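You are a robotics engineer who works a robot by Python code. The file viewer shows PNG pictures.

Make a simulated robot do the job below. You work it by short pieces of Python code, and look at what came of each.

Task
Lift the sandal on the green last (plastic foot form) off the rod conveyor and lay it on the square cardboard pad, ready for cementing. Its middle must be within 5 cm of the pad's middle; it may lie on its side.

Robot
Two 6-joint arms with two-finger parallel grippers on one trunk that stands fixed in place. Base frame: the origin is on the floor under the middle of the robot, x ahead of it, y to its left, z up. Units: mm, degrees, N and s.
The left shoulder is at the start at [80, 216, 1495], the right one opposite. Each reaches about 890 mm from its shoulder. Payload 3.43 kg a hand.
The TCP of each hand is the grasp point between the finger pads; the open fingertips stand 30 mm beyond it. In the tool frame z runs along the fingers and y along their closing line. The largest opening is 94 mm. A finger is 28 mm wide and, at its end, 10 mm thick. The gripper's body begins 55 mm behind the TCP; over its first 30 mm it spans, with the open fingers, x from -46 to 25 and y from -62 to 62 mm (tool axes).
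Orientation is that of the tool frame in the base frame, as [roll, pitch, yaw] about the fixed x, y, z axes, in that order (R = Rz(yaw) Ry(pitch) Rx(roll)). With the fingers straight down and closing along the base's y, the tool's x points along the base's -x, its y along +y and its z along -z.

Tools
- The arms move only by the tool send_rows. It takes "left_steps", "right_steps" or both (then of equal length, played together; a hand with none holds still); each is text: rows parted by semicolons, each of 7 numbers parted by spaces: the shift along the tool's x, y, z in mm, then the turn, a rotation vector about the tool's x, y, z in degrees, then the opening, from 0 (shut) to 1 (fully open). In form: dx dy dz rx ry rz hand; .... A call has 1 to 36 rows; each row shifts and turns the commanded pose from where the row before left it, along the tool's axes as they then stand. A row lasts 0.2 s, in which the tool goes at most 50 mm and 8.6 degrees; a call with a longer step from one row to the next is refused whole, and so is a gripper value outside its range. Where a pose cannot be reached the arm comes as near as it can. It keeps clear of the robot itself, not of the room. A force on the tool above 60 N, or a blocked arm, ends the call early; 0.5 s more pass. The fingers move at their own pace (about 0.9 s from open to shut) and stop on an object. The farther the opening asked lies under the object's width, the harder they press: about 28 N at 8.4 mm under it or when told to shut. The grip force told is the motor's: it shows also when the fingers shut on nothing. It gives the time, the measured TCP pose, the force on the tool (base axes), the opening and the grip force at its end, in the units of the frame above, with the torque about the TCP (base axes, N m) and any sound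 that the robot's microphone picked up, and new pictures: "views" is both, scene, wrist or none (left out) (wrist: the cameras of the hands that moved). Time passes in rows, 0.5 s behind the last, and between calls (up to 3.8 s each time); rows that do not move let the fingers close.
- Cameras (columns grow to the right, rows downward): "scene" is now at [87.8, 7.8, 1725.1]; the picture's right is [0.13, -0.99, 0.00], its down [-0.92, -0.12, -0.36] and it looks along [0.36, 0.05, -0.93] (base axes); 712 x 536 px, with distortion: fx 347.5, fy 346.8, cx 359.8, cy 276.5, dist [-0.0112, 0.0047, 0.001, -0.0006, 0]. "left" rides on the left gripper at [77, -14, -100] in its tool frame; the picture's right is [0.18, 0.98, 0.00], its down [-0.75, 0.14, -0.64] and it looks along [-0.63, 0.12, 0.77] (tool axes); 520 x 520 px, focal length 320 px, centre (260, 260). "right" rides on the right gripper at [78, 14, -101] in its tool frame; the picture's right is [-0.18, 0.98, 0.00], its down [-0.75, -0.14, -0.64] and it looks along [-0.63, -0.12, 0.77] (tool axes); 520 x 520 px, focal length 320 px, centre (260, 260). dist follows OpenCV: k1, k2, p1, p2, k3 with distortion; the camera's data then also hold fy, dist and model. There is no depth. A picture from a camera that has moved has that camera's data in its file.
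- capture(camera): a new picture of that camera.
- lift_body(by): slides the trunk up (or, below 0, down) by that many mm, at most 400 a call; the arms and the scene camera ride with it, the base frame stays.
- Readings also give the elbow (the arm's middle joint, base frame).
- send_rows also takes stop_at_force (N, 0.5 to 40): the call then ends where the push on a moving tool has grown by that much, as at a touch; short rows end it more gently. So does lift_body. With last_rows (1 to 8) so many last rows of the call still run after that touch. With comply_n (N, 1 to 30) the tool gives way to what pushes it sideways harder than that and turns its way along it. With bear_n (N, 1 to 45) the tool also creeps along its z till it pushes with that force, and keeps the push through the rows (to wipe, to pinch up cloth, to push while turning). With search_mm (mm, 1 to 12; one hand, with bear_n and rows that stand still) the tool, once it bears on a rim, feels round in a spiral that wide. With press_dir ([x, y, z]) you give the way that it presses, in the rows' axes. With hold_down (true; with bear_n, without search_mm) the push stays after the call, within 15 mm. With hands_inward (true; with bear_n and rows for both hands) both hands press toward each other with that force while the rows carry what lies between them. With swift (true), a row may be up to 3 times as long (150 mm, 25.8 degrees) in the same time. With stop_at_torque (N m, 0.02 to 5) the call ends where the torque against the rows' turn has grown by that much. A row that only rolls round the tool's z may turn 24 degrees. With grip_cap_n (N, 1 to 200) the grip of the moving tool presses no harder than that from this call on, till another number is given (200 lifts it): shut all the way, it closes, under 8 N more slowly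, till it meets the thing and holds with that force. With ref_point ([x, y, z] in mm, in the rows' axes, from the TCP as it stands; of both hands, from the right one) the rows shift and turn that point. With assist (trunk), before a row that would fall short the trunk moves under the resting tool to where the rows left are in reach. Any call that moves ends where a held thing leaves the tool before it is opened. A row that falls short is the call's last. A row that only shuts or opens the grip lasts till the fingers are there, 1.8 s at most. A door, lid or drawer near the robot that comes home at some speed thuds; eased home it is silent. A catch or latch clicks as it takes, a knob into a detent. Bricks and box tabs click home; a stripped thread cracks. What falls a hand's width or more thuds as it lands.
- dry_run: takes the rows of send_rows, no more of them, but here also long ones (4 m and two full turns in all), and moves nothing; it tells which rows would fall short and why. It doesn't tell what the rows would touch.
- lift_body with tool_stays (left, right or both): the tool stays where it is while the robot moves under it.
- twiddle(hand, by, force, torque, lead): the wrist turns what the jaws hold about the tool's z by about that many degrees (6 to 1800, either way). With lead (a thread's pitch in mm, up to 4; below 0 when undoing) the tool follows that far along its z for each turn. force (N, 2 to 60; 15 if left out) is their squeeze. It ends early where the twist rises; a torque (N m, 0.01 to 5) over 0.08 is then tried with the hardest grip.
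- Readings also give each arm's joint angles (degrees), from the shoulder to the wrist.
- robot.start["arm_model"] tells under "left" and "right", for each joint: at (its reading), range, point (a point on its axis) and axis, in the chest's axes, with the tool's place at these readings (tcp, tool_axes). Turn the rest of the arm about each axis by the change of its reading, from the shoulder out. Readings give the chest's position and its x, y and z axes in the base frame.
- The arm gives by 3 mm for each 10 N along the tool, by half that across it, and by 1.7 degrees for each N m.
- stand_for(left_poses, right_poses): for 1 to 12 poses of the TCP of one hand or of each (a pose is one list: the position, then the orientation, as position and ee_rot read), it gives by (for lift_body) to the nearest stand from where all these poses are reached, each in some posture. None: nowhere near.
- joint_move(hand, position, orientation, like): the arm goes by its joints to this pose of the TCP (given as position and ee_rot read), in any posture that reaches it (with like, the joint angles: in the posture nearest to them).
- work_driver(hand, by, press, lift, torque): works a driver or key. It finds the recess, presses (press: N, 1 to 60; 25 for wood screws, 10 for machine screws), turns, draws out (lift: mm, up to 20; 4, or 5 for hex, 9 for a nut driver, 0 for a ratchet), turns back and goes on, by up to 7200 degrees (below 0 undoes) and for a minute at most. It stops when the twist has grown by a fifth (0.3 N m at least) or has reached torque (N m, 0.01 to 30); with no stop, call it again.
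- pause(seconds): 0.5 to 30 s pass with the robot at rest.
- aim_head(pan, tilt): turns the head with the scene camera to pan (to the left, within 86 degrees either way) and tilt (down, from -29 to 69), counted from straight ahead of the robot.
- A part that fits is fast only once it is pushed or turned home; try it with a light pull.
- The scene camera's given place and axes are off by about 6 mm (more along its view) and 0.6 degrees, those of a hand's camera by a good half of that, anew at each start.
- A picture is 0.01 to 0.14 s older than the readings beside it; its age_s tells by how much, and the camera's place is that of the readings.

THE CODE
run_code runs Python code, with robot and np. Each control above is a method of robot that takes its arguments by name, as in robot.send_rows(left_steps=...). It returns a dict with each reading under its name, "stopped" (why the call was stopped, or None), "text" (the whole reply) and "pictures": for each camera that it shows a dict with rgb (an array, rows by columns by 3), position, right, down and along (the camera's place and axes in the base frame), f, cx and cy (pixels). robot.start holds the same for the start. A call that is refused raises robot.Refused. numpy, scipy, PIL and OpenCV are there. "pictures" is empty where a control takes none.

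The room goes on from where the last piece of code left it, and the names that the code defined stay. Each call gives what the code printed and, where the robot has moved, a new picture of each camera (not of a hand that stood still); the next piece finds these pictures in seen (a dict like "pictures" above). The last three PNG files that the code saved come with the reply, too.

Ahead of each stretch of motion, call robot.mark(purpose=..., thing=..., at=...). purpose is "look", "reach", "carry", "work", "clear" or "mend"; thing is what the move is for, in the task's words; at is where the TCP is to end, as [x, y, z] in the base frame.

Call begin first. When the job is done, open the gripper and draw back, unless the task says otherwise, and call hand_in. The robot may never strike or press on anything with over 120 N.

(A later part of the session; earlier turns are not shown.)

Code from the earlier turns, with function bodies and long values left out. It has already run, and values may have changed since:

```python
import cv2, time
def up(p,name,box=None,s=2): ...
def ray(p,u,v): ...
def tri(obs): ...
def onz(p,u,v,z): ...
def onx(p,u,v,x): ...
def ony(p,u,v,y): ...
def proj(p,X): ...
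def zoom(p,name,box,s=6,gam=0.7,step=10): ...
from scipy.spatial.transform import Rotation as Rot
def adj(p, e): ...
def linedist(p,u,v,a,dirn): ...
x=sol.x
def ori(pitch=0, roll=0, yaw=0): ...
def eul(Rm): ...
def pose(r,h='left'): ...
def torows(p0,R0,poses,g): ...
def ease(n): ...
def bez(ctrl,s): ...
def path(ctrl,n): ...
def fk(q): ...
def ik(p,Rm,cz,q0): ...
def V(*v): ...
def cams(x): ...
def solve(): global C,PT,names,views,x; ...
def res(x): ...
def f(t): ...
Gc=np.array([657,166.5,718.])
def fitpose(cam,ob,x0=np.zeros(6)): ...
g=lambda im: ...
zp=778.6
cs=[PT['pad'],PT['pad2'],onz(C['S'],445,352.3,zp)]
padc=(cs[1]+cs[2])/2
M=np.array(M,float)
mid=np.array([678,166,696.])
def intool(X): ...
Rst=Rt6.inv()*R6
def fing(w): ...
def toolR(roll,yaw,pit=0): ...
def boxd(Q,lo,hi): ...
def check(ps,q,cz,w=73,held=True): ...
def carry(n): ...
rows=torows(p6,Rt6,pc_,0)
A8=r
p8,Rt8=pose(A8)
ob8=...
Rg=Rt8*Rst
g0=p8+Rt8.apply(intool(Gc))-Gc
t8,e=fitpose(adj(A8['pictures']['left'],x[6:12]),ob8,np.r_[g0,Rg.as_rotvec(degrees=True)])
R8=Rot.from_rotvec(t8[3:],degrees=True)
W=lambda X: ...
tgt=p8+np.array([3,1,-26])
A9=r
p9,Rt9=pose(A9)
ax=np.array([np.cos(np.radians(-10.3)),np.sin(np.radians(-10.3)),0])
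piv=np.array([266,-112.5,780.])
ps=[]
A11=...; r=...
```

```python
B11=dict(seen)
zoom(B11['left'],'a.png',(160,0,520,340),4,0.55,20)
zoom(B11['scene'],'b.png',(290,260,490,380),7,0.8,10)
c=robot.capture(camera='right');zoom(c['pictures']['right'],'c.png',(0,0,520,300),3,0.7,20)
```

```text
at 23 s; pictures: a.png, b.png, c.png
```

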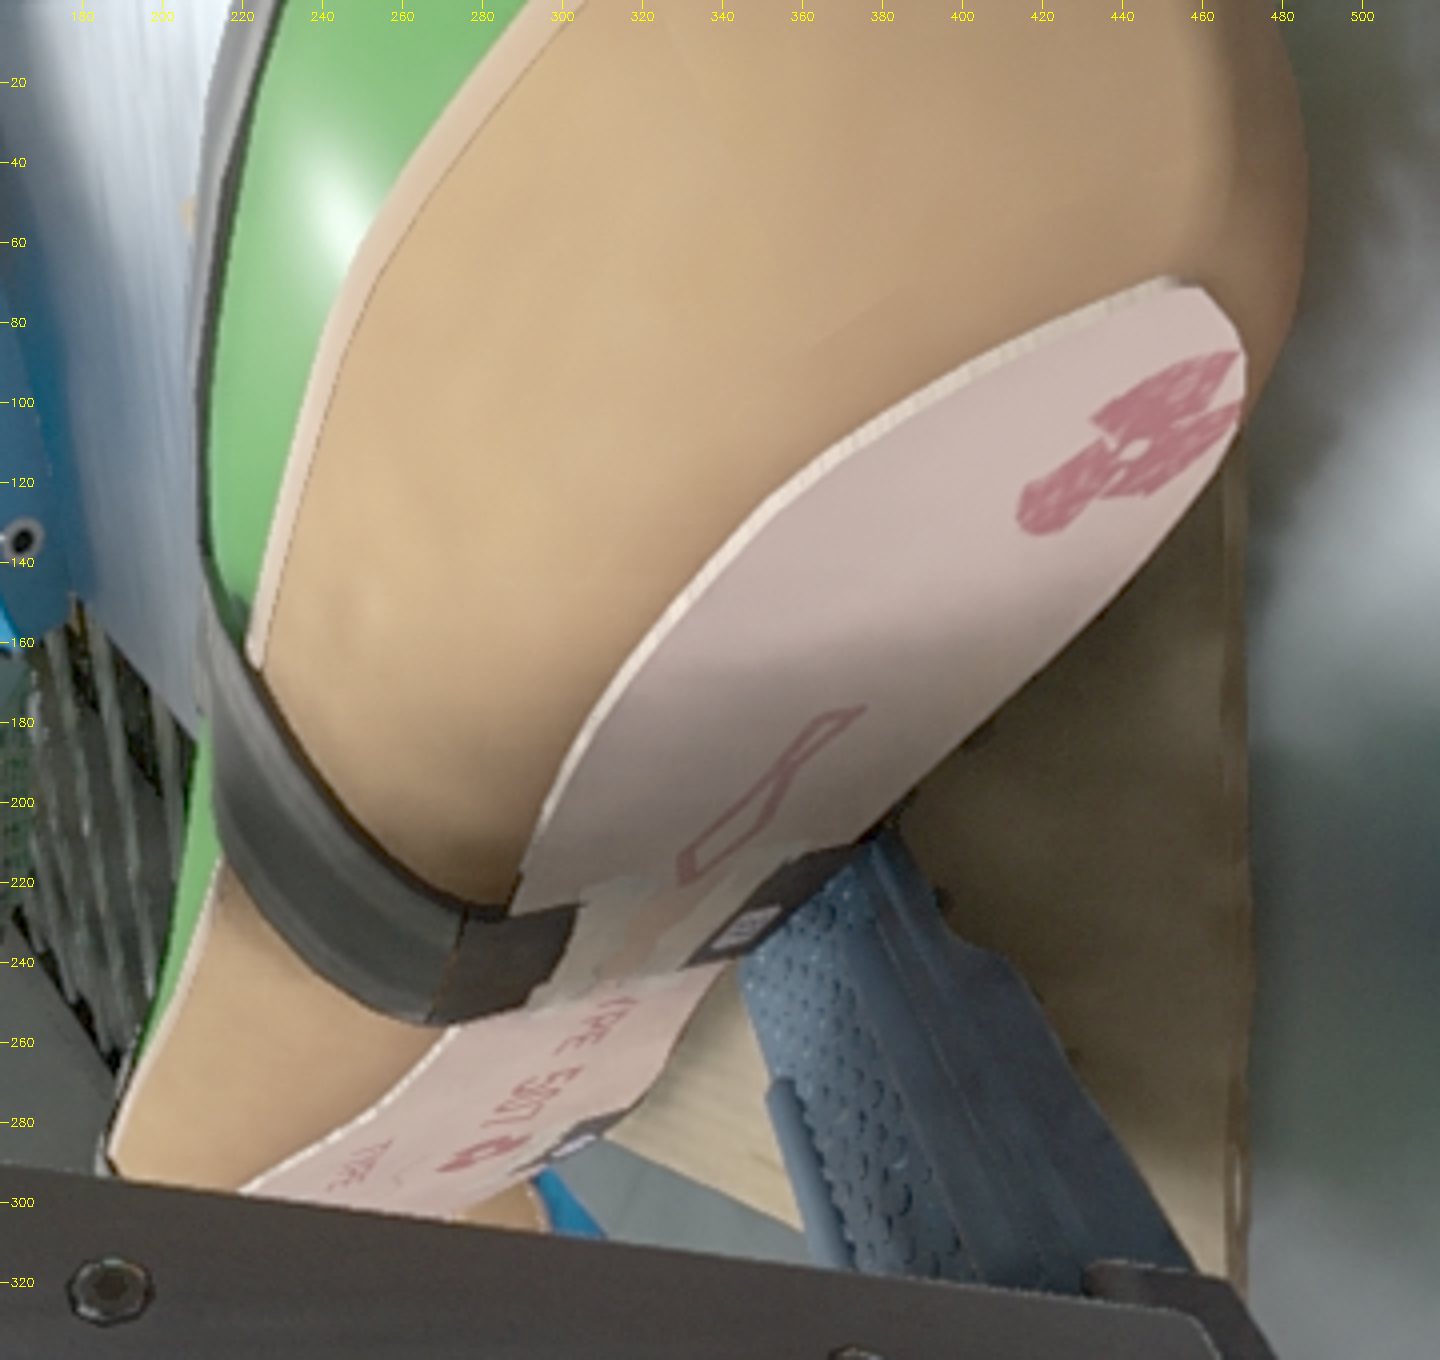

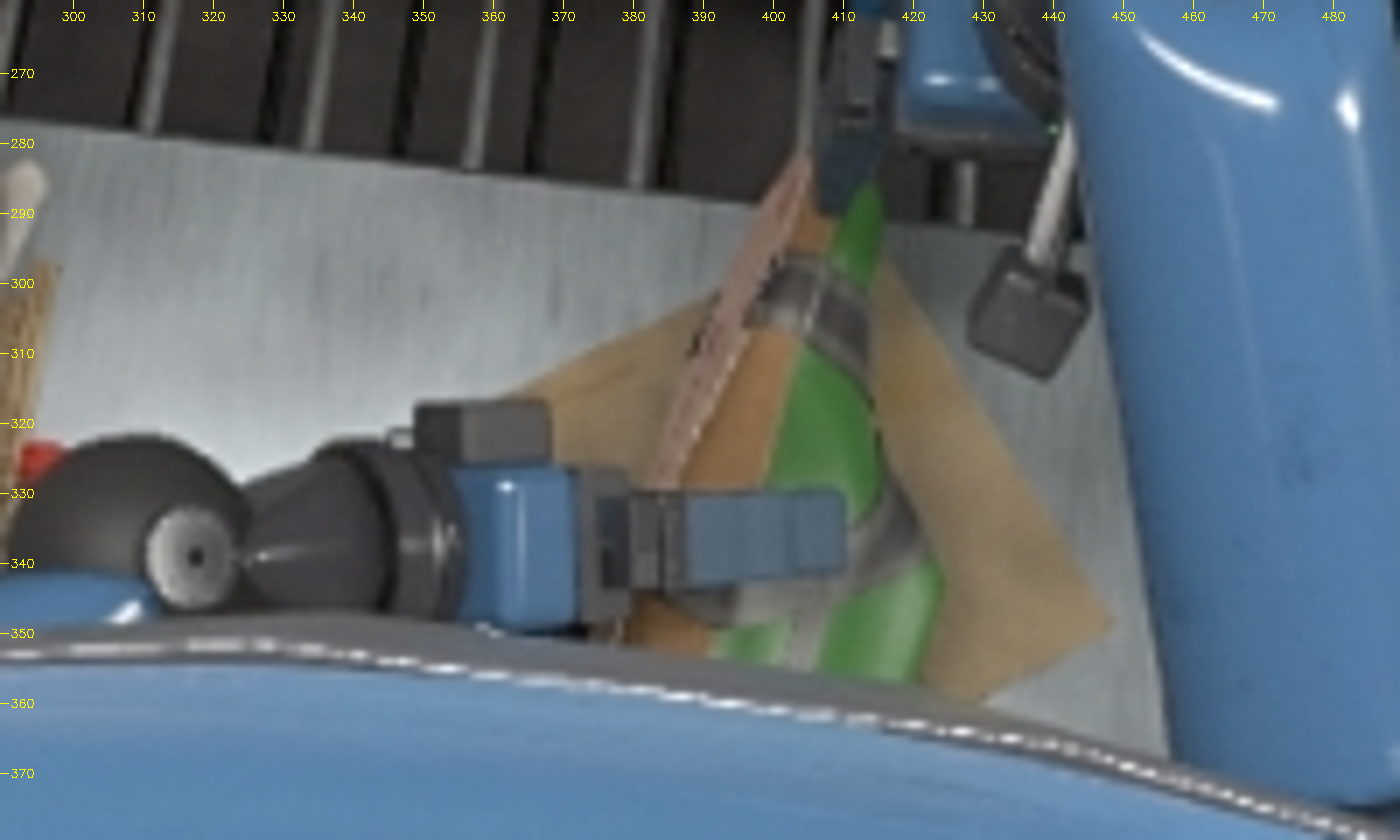

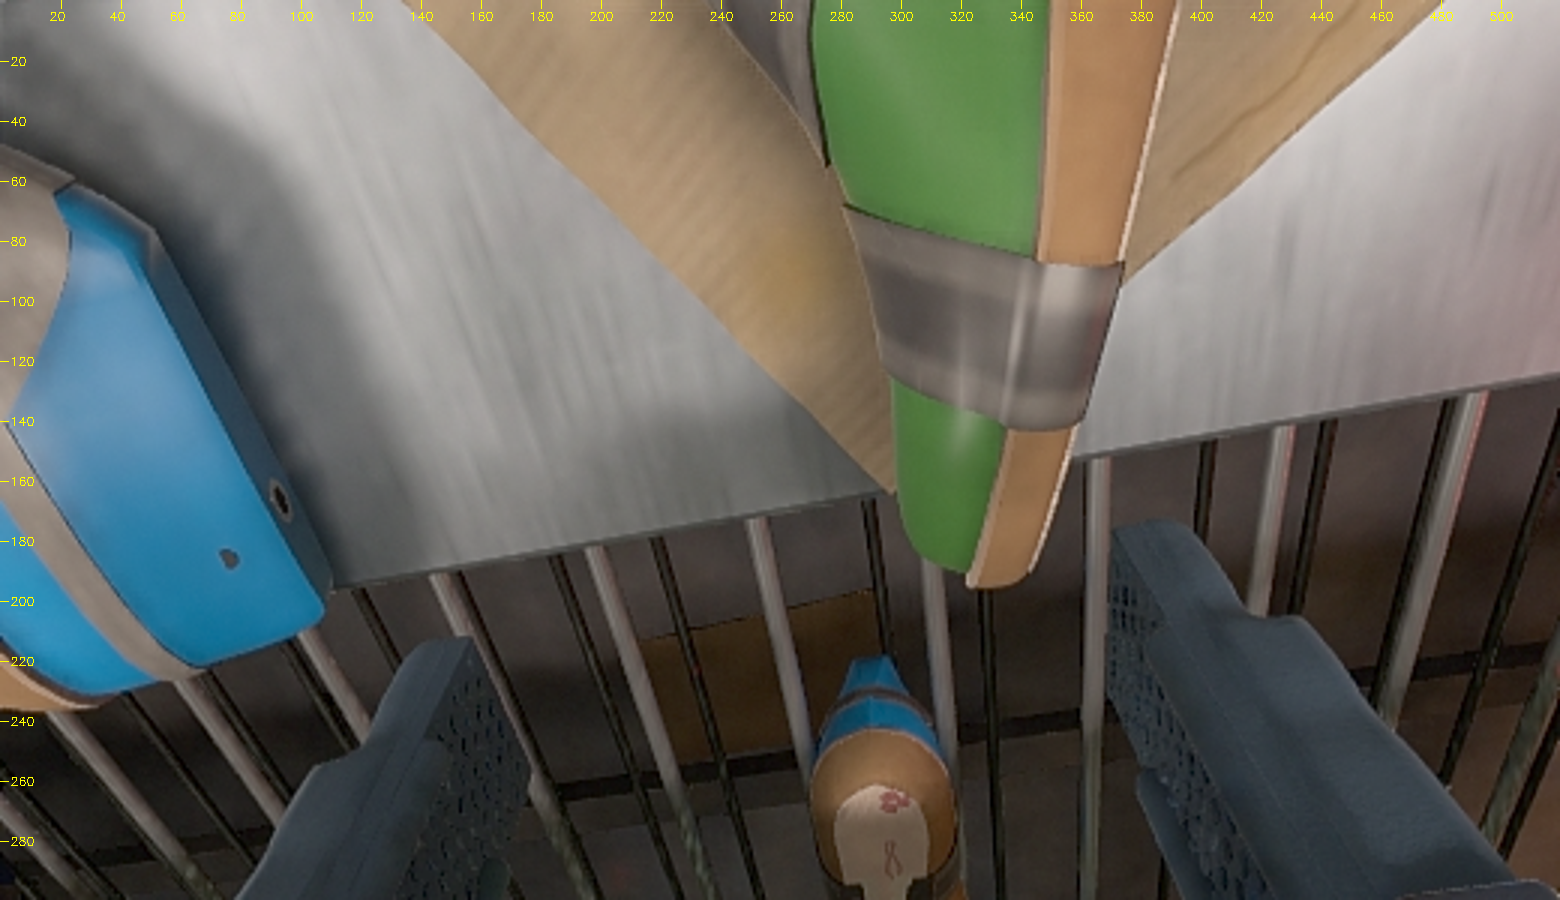

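```python
p11,Rt11=pose(A11)
ob11=dict(flower=(442.5,112),label=(346,231.5),dtip=(330,221),dtop=(370,176.5),sR=(305,225.5),sL=(361.5,213.3),sL2=(329.5,241.5),labFL=(303,285.5))
t11,e=fitpose(adj(B11['left'],x[6:12]),ob11,t8)
R11=Rot.from_rotvec(t11[3:],degrees=True);W=lambda X:R11.apply(X-Gc)+Gc+t11[:3]
print(e,eul(R11),'mid',W(mid),'cone',W(M[[10,28]]),'ball',W(M[36]),'waist',W(M[24:28]))
print('fingertips',(p11+Rt11.apply([[0,47,30],[0,-47,30]])))
pe=p11+np.array([-5,95,85])
ps=[(bez([p11,p11+[0,3,10],p11+[0,45,8],p11+[-2,80,35],pe],s),Rt11) for s in ease(12)]
check(ps,A11['left_joint angles'],1445,94,False)
rows=torows(p11,Rt11,ps,1);print(robot.dry_run(left_steps=rows)['text'])
```

```text
5.390866614657739 [-74.58  -1.52 -13.37] mid [293.37 -79.56 816.31] cone [[ 175.98 -100.27  793.09]
 [ 260.16 -122.26  794.86]] ball [348.24 -56.24 779.61] waist [[279.38 -42.34 786.43]
 [272.99 -61.05 857.74]
 [283.88 -21.18 805.82]
 [280.05 -32.41 848.6 ]]
fingertips [[283.4  -28.07 795.57]
 [273.16 -84.79 869.82]]
[270. -33. 850.] [-33. -26.   0.  97.  58. -38.  -3.] {'hood': 235, 'bench': 6, 'box': 103, 'bottle': 69, 'rhand': 65, 'rcam': 132, 'blue': 263}
[270. -31. 852.] [-32. -26.   0.  98.  58. -38.  -3.] {'hood': 234, 'bench': 7, 'box': 103, 'bottle': 68, 'rhand': 66, 'rcam': 131, 'blue': 264}
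[270. -26. 855.] [-31. -27.   0.  99.  58. -40.  -4.] {'hood': 232, 'bench': 10, 'box': 103, 'bottle': 65, 'rhand': 69, 'rcam': 132, 'blue': 265}
[270. -17. 858.] [-28. -28.   0. 100.  58. -42.  -6.] {'hood': 230, 'bench': 13, 'box': 101, 'bottle': 58, 'rhand': 75, 'rcam': 134, 'blue': 268}
[270.  -4. 862.] [-24. -29.   0. 101.  59. -46.  -8.] {'hood': 228, 'bench': 17, 'box': 95, 'bottle': 50, 'rhand': 75, 'rcam': 139, 'blue': 272}
[270.  11. 869.] [-18. -30.   0. 103.  59. -51. -11.] {'hood': 224, 'bench': 24, 'box': 84, 'bottle': 43, 'rhand': 76, 'rcam': 145, 'blue': 278}
[269.  26. 879.] [-12. -31.   0. 106.  59. -56. -13.] {'hood': 219, 'bench': 34, 'box': 77, 'bottle': 41, 'rhand': 76, 'rcam': 144, 'blue': 286}
[268.  40. 892.] [ -7. -33.   0. 109.  58. -62. -15.] {'hood': 212, 'bench': 47, 'box': 75, 'bottle': 44, 'rhand': 78, 'rcam': 141, 'blue': 295}
[267.  50. 907.] [ -2. -34.   0. 112.  57. -66. -15.] {'hood': 206, 'bench': 62, 'box': 79, 'bottle': 50, 'rhand': 83, 'rcam': 137, 'blue': 305}
[266.  57. 921.] [  1. -34.   0. 115.  57. -70. -15.] {'hood': 201, 'bench': 76, 'box': 87, 'bottle': 58, 'rhand': 88, 'rcam': 132, 'blue': 313}
[266.  61. 931.] [  2. -35.   0. 117.  56. -72. -15.] {'hood': 197, 'bench': 86, 'box': 92, 'bottle': 63, 'rhand': 91, 'rcam': 129, 'blue': 319}
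[266.  62. 935.] [  3. -35.   0. 118.  56. -73. -14.] {'hood': 196, 'bench': 90, 'box': 95, 'bottle': 65, 'rhand': 92, 'rcam': 128, 'blue': 321}
every row is in reach
at 23 s; pictures: scene
```

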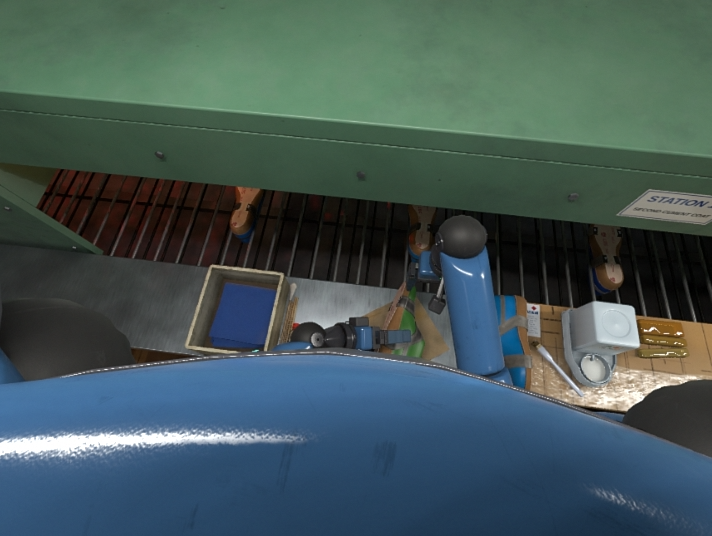

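```python
robot.mark(purpose="clear",thing="sandal on the green last",at=[float(v) for v in pe.round(0)])
rows=torows(p11-[0,0,3],Rt11,ps,1)
r=robot.send_rows(left_steps=rows,views='both');print(r['stopped'],r['text']);A12=r
```

```text
None time: 25.5
left_position: [264.2, 61.5, 938.1]
left_ee_rot: [-125.9, 14.2, -171.4]
left_ft_force: [-0.5, 0.5, 0.8]
left_moment: [-0.04, -0.03, 0.02]
left_grip_width: 93.8
left_grip_force: 0.0
left_joint angles: [2.6, -35.5, 0.0, 118.6, 55.8, -73.0, -14.0]
left_elbow: [-100.1, 207.5, 1130.0]
right_position: [370.8, -122.5, 978.4]
right_ee_rot: [180.0, 0.3, -180.0]
right_ft_force: [0.1, 0.2, -0.2]
right_moment: [-0.01, 0.01, 0.0]
right_grip_width: 94.1
right_grip_force: 0.0
right_joint angles: [-17.9, -5.6, 0.0, 120.7, -0.1, -114.9, 17.8]
right_elbow: [81.4, -215.7, 1080.7]
left joints allow a turn about the tool's z of: [150.0, -180.0]
trunk travel left (down, up): [-777.0, 63.0]
chest position: [-0.9, 0.3, 1445.7]
chest axes: [[1.0, 0.0, -0.0001], [0.0, 1.0, 0.0], [0.0001, 0.0, 1.0]]
head pan, tilt: [7.6, 68.8]
at 25 s; pictures: scene, left
```

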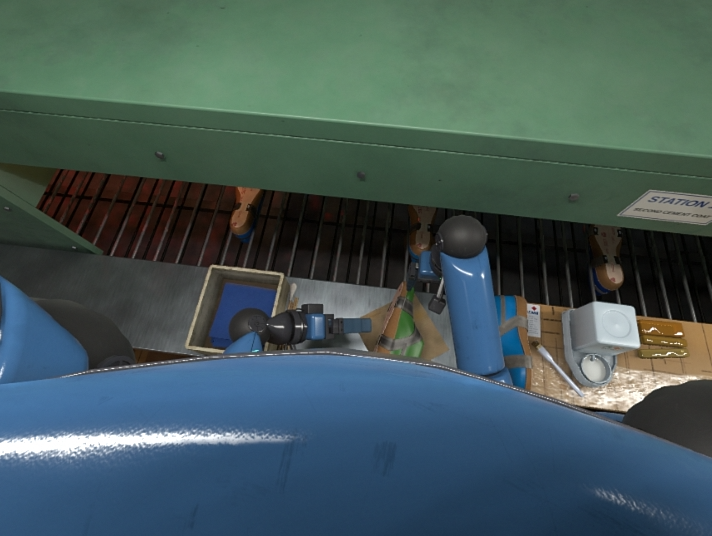

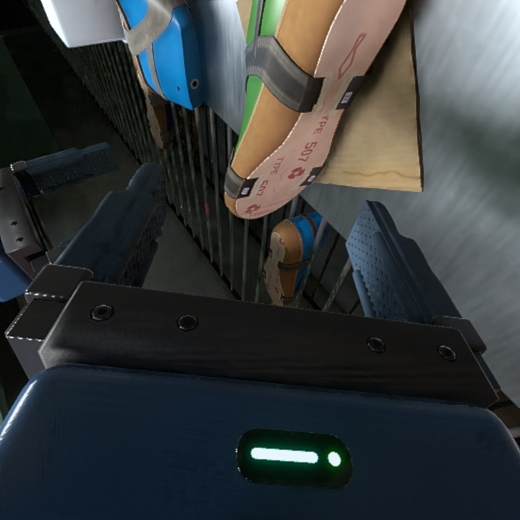

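```python
r=robot.pause(seconds=1)
cl=robot.capture(camera='left')['pictures']['left'];cs_=robot.capture(camera='scene')['pictures']['scene']
g=lambda im:cv2.cvtColor(im,cv2.COLOR_RGB2GRAY)[20:210,230:380].astype(np.float32)
print('shift px',cv2.phaseCorrelate(g(A12['pictures']['left']['rgb']),g(cl['rgb'])))
Lf=adj(cl,x[6:12]);Sf=adj(cs_,x[:6])
ob=dict(label=(346,98),labFL=(310,178.5),labFR=(246,190),dtip=(339,79),dtop=(363,34),sR=(324,77))
t,e=fitpose(Lf,ob,t11);Rr=Rot.from_rotvec(t[3:],degrees=True);W=lambda X:Rr.apply(X-Gc)+Gc+t[:3]
print(e,eul(Rr),'middle',W(mid),'off',np.linalg.norm((W(mid)-padc)[:2]),'pad corner',onz(Lf,422,191,zp),PT['pad2'])
im=dict(cs_);im['rgb']=cs_['rgb'].copy()
for X,col in [(padc,(255,0,0)),(W(mid),(255,255,0))]+[(c_,(0,255,255)) for c_ in cs]:
    cv2.circle(im['rgb'],tuple(int(round(v)) for v in proj(Sf,X)),1,col,-1)
zoom(im,'a.png',(170,170,712,410),3,0.8,20);zoom(cl,'b.png',(200,0,440,240),5,0.8,20)
```

```text
shift px ((-0.11817308163139728, 0.36072708455608904), 0.9923585600323147)
0.4379363379605081 [-76.8   -4.98 -12.2 ] middle [294.41 -79.62 812.76] off 5.664168333223829 pad corner [316.5  52.7 778.6] [315.87  52.73 778.65]
at 26 s; pictures: scene, a.png, b.png
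```

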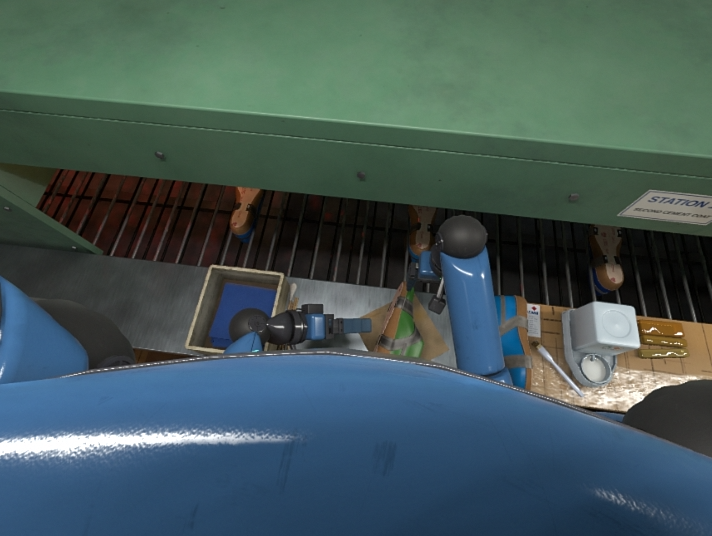

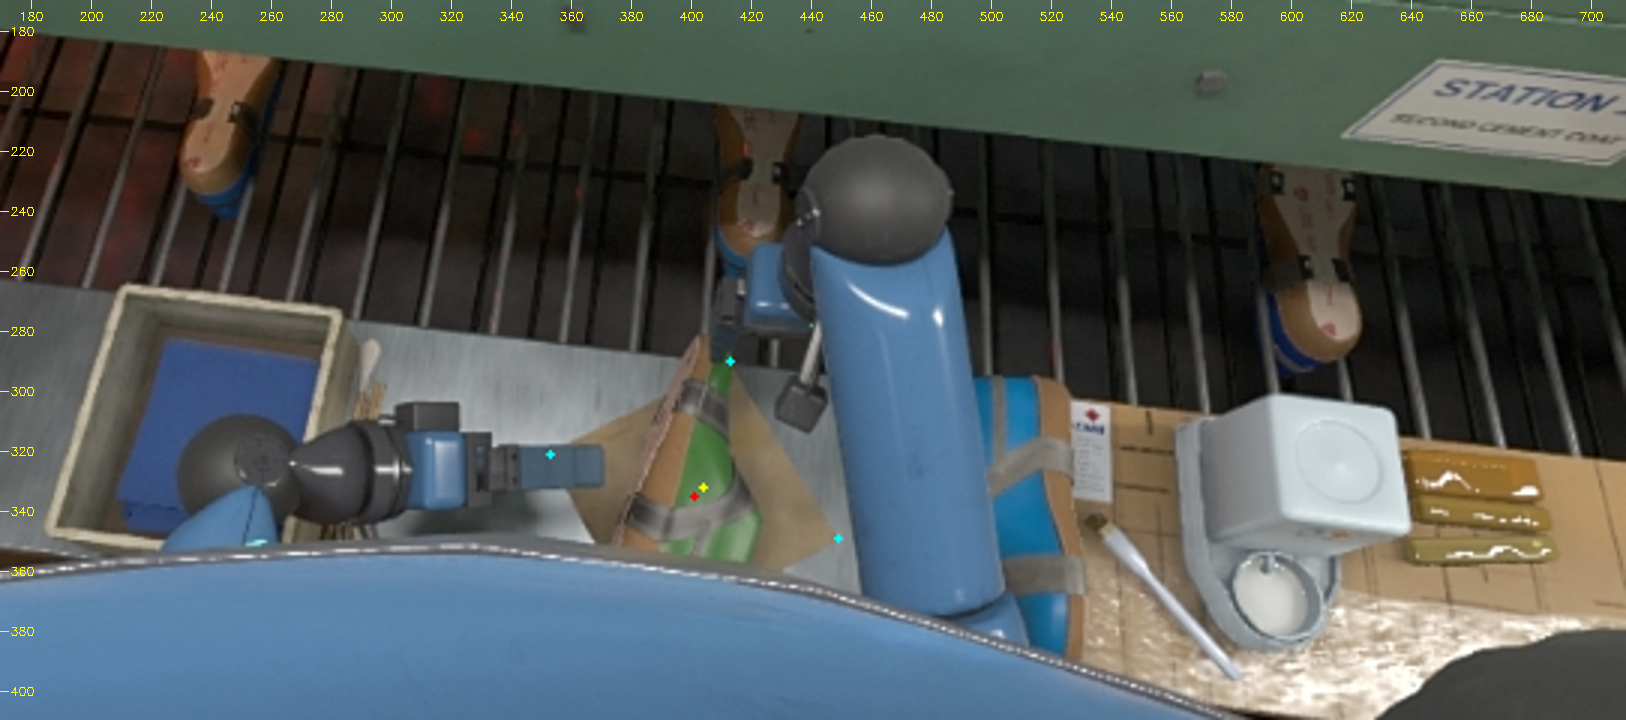

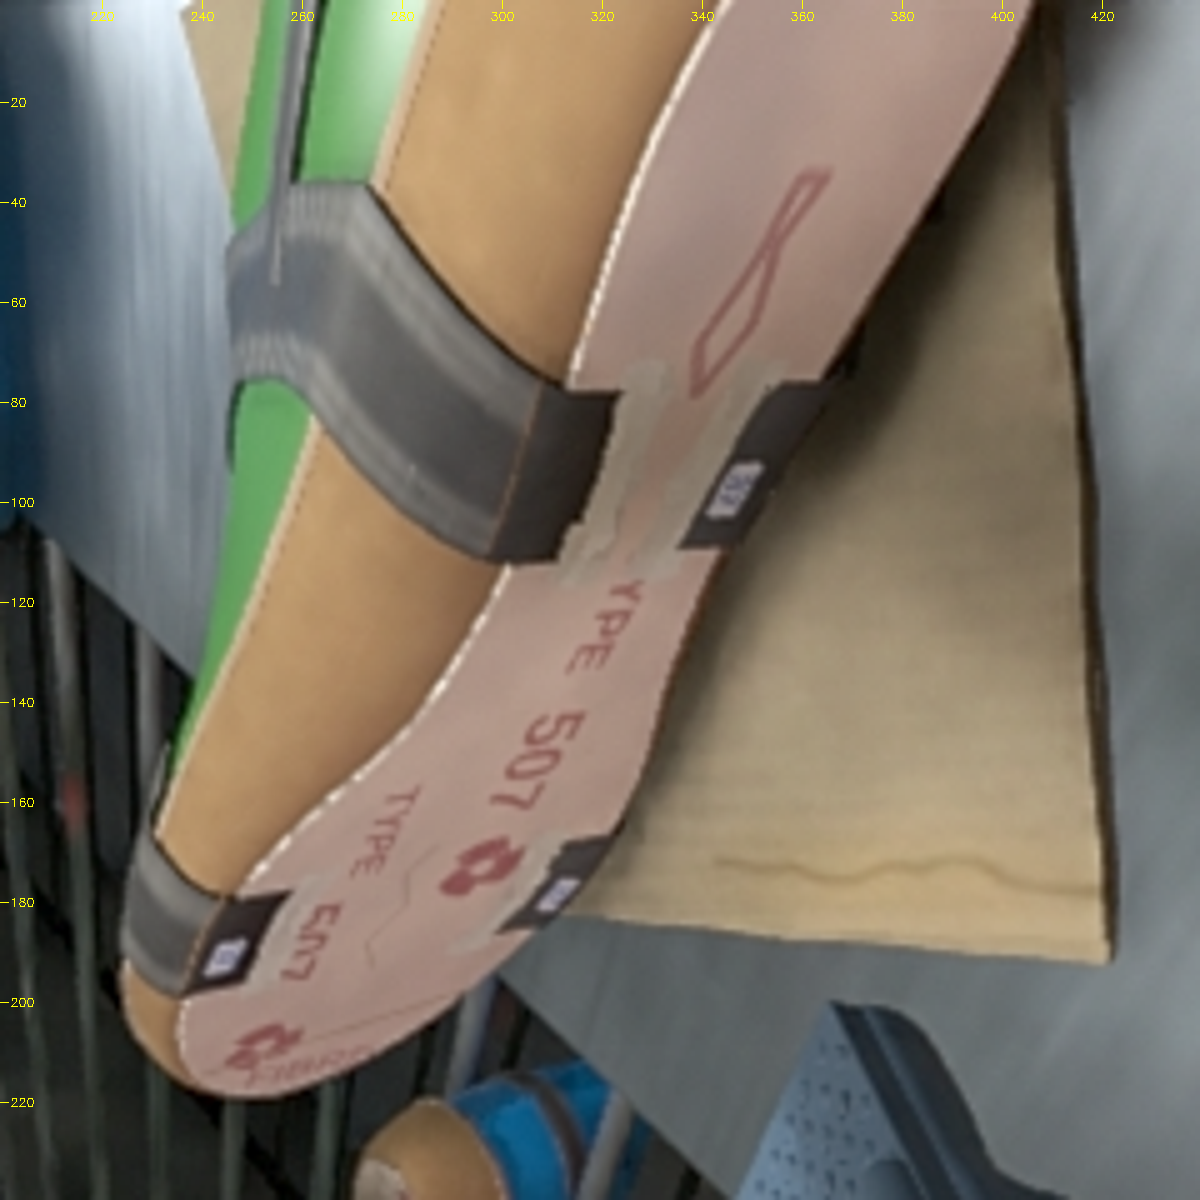

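Request:
hand_in()

```text
Handed in.
```

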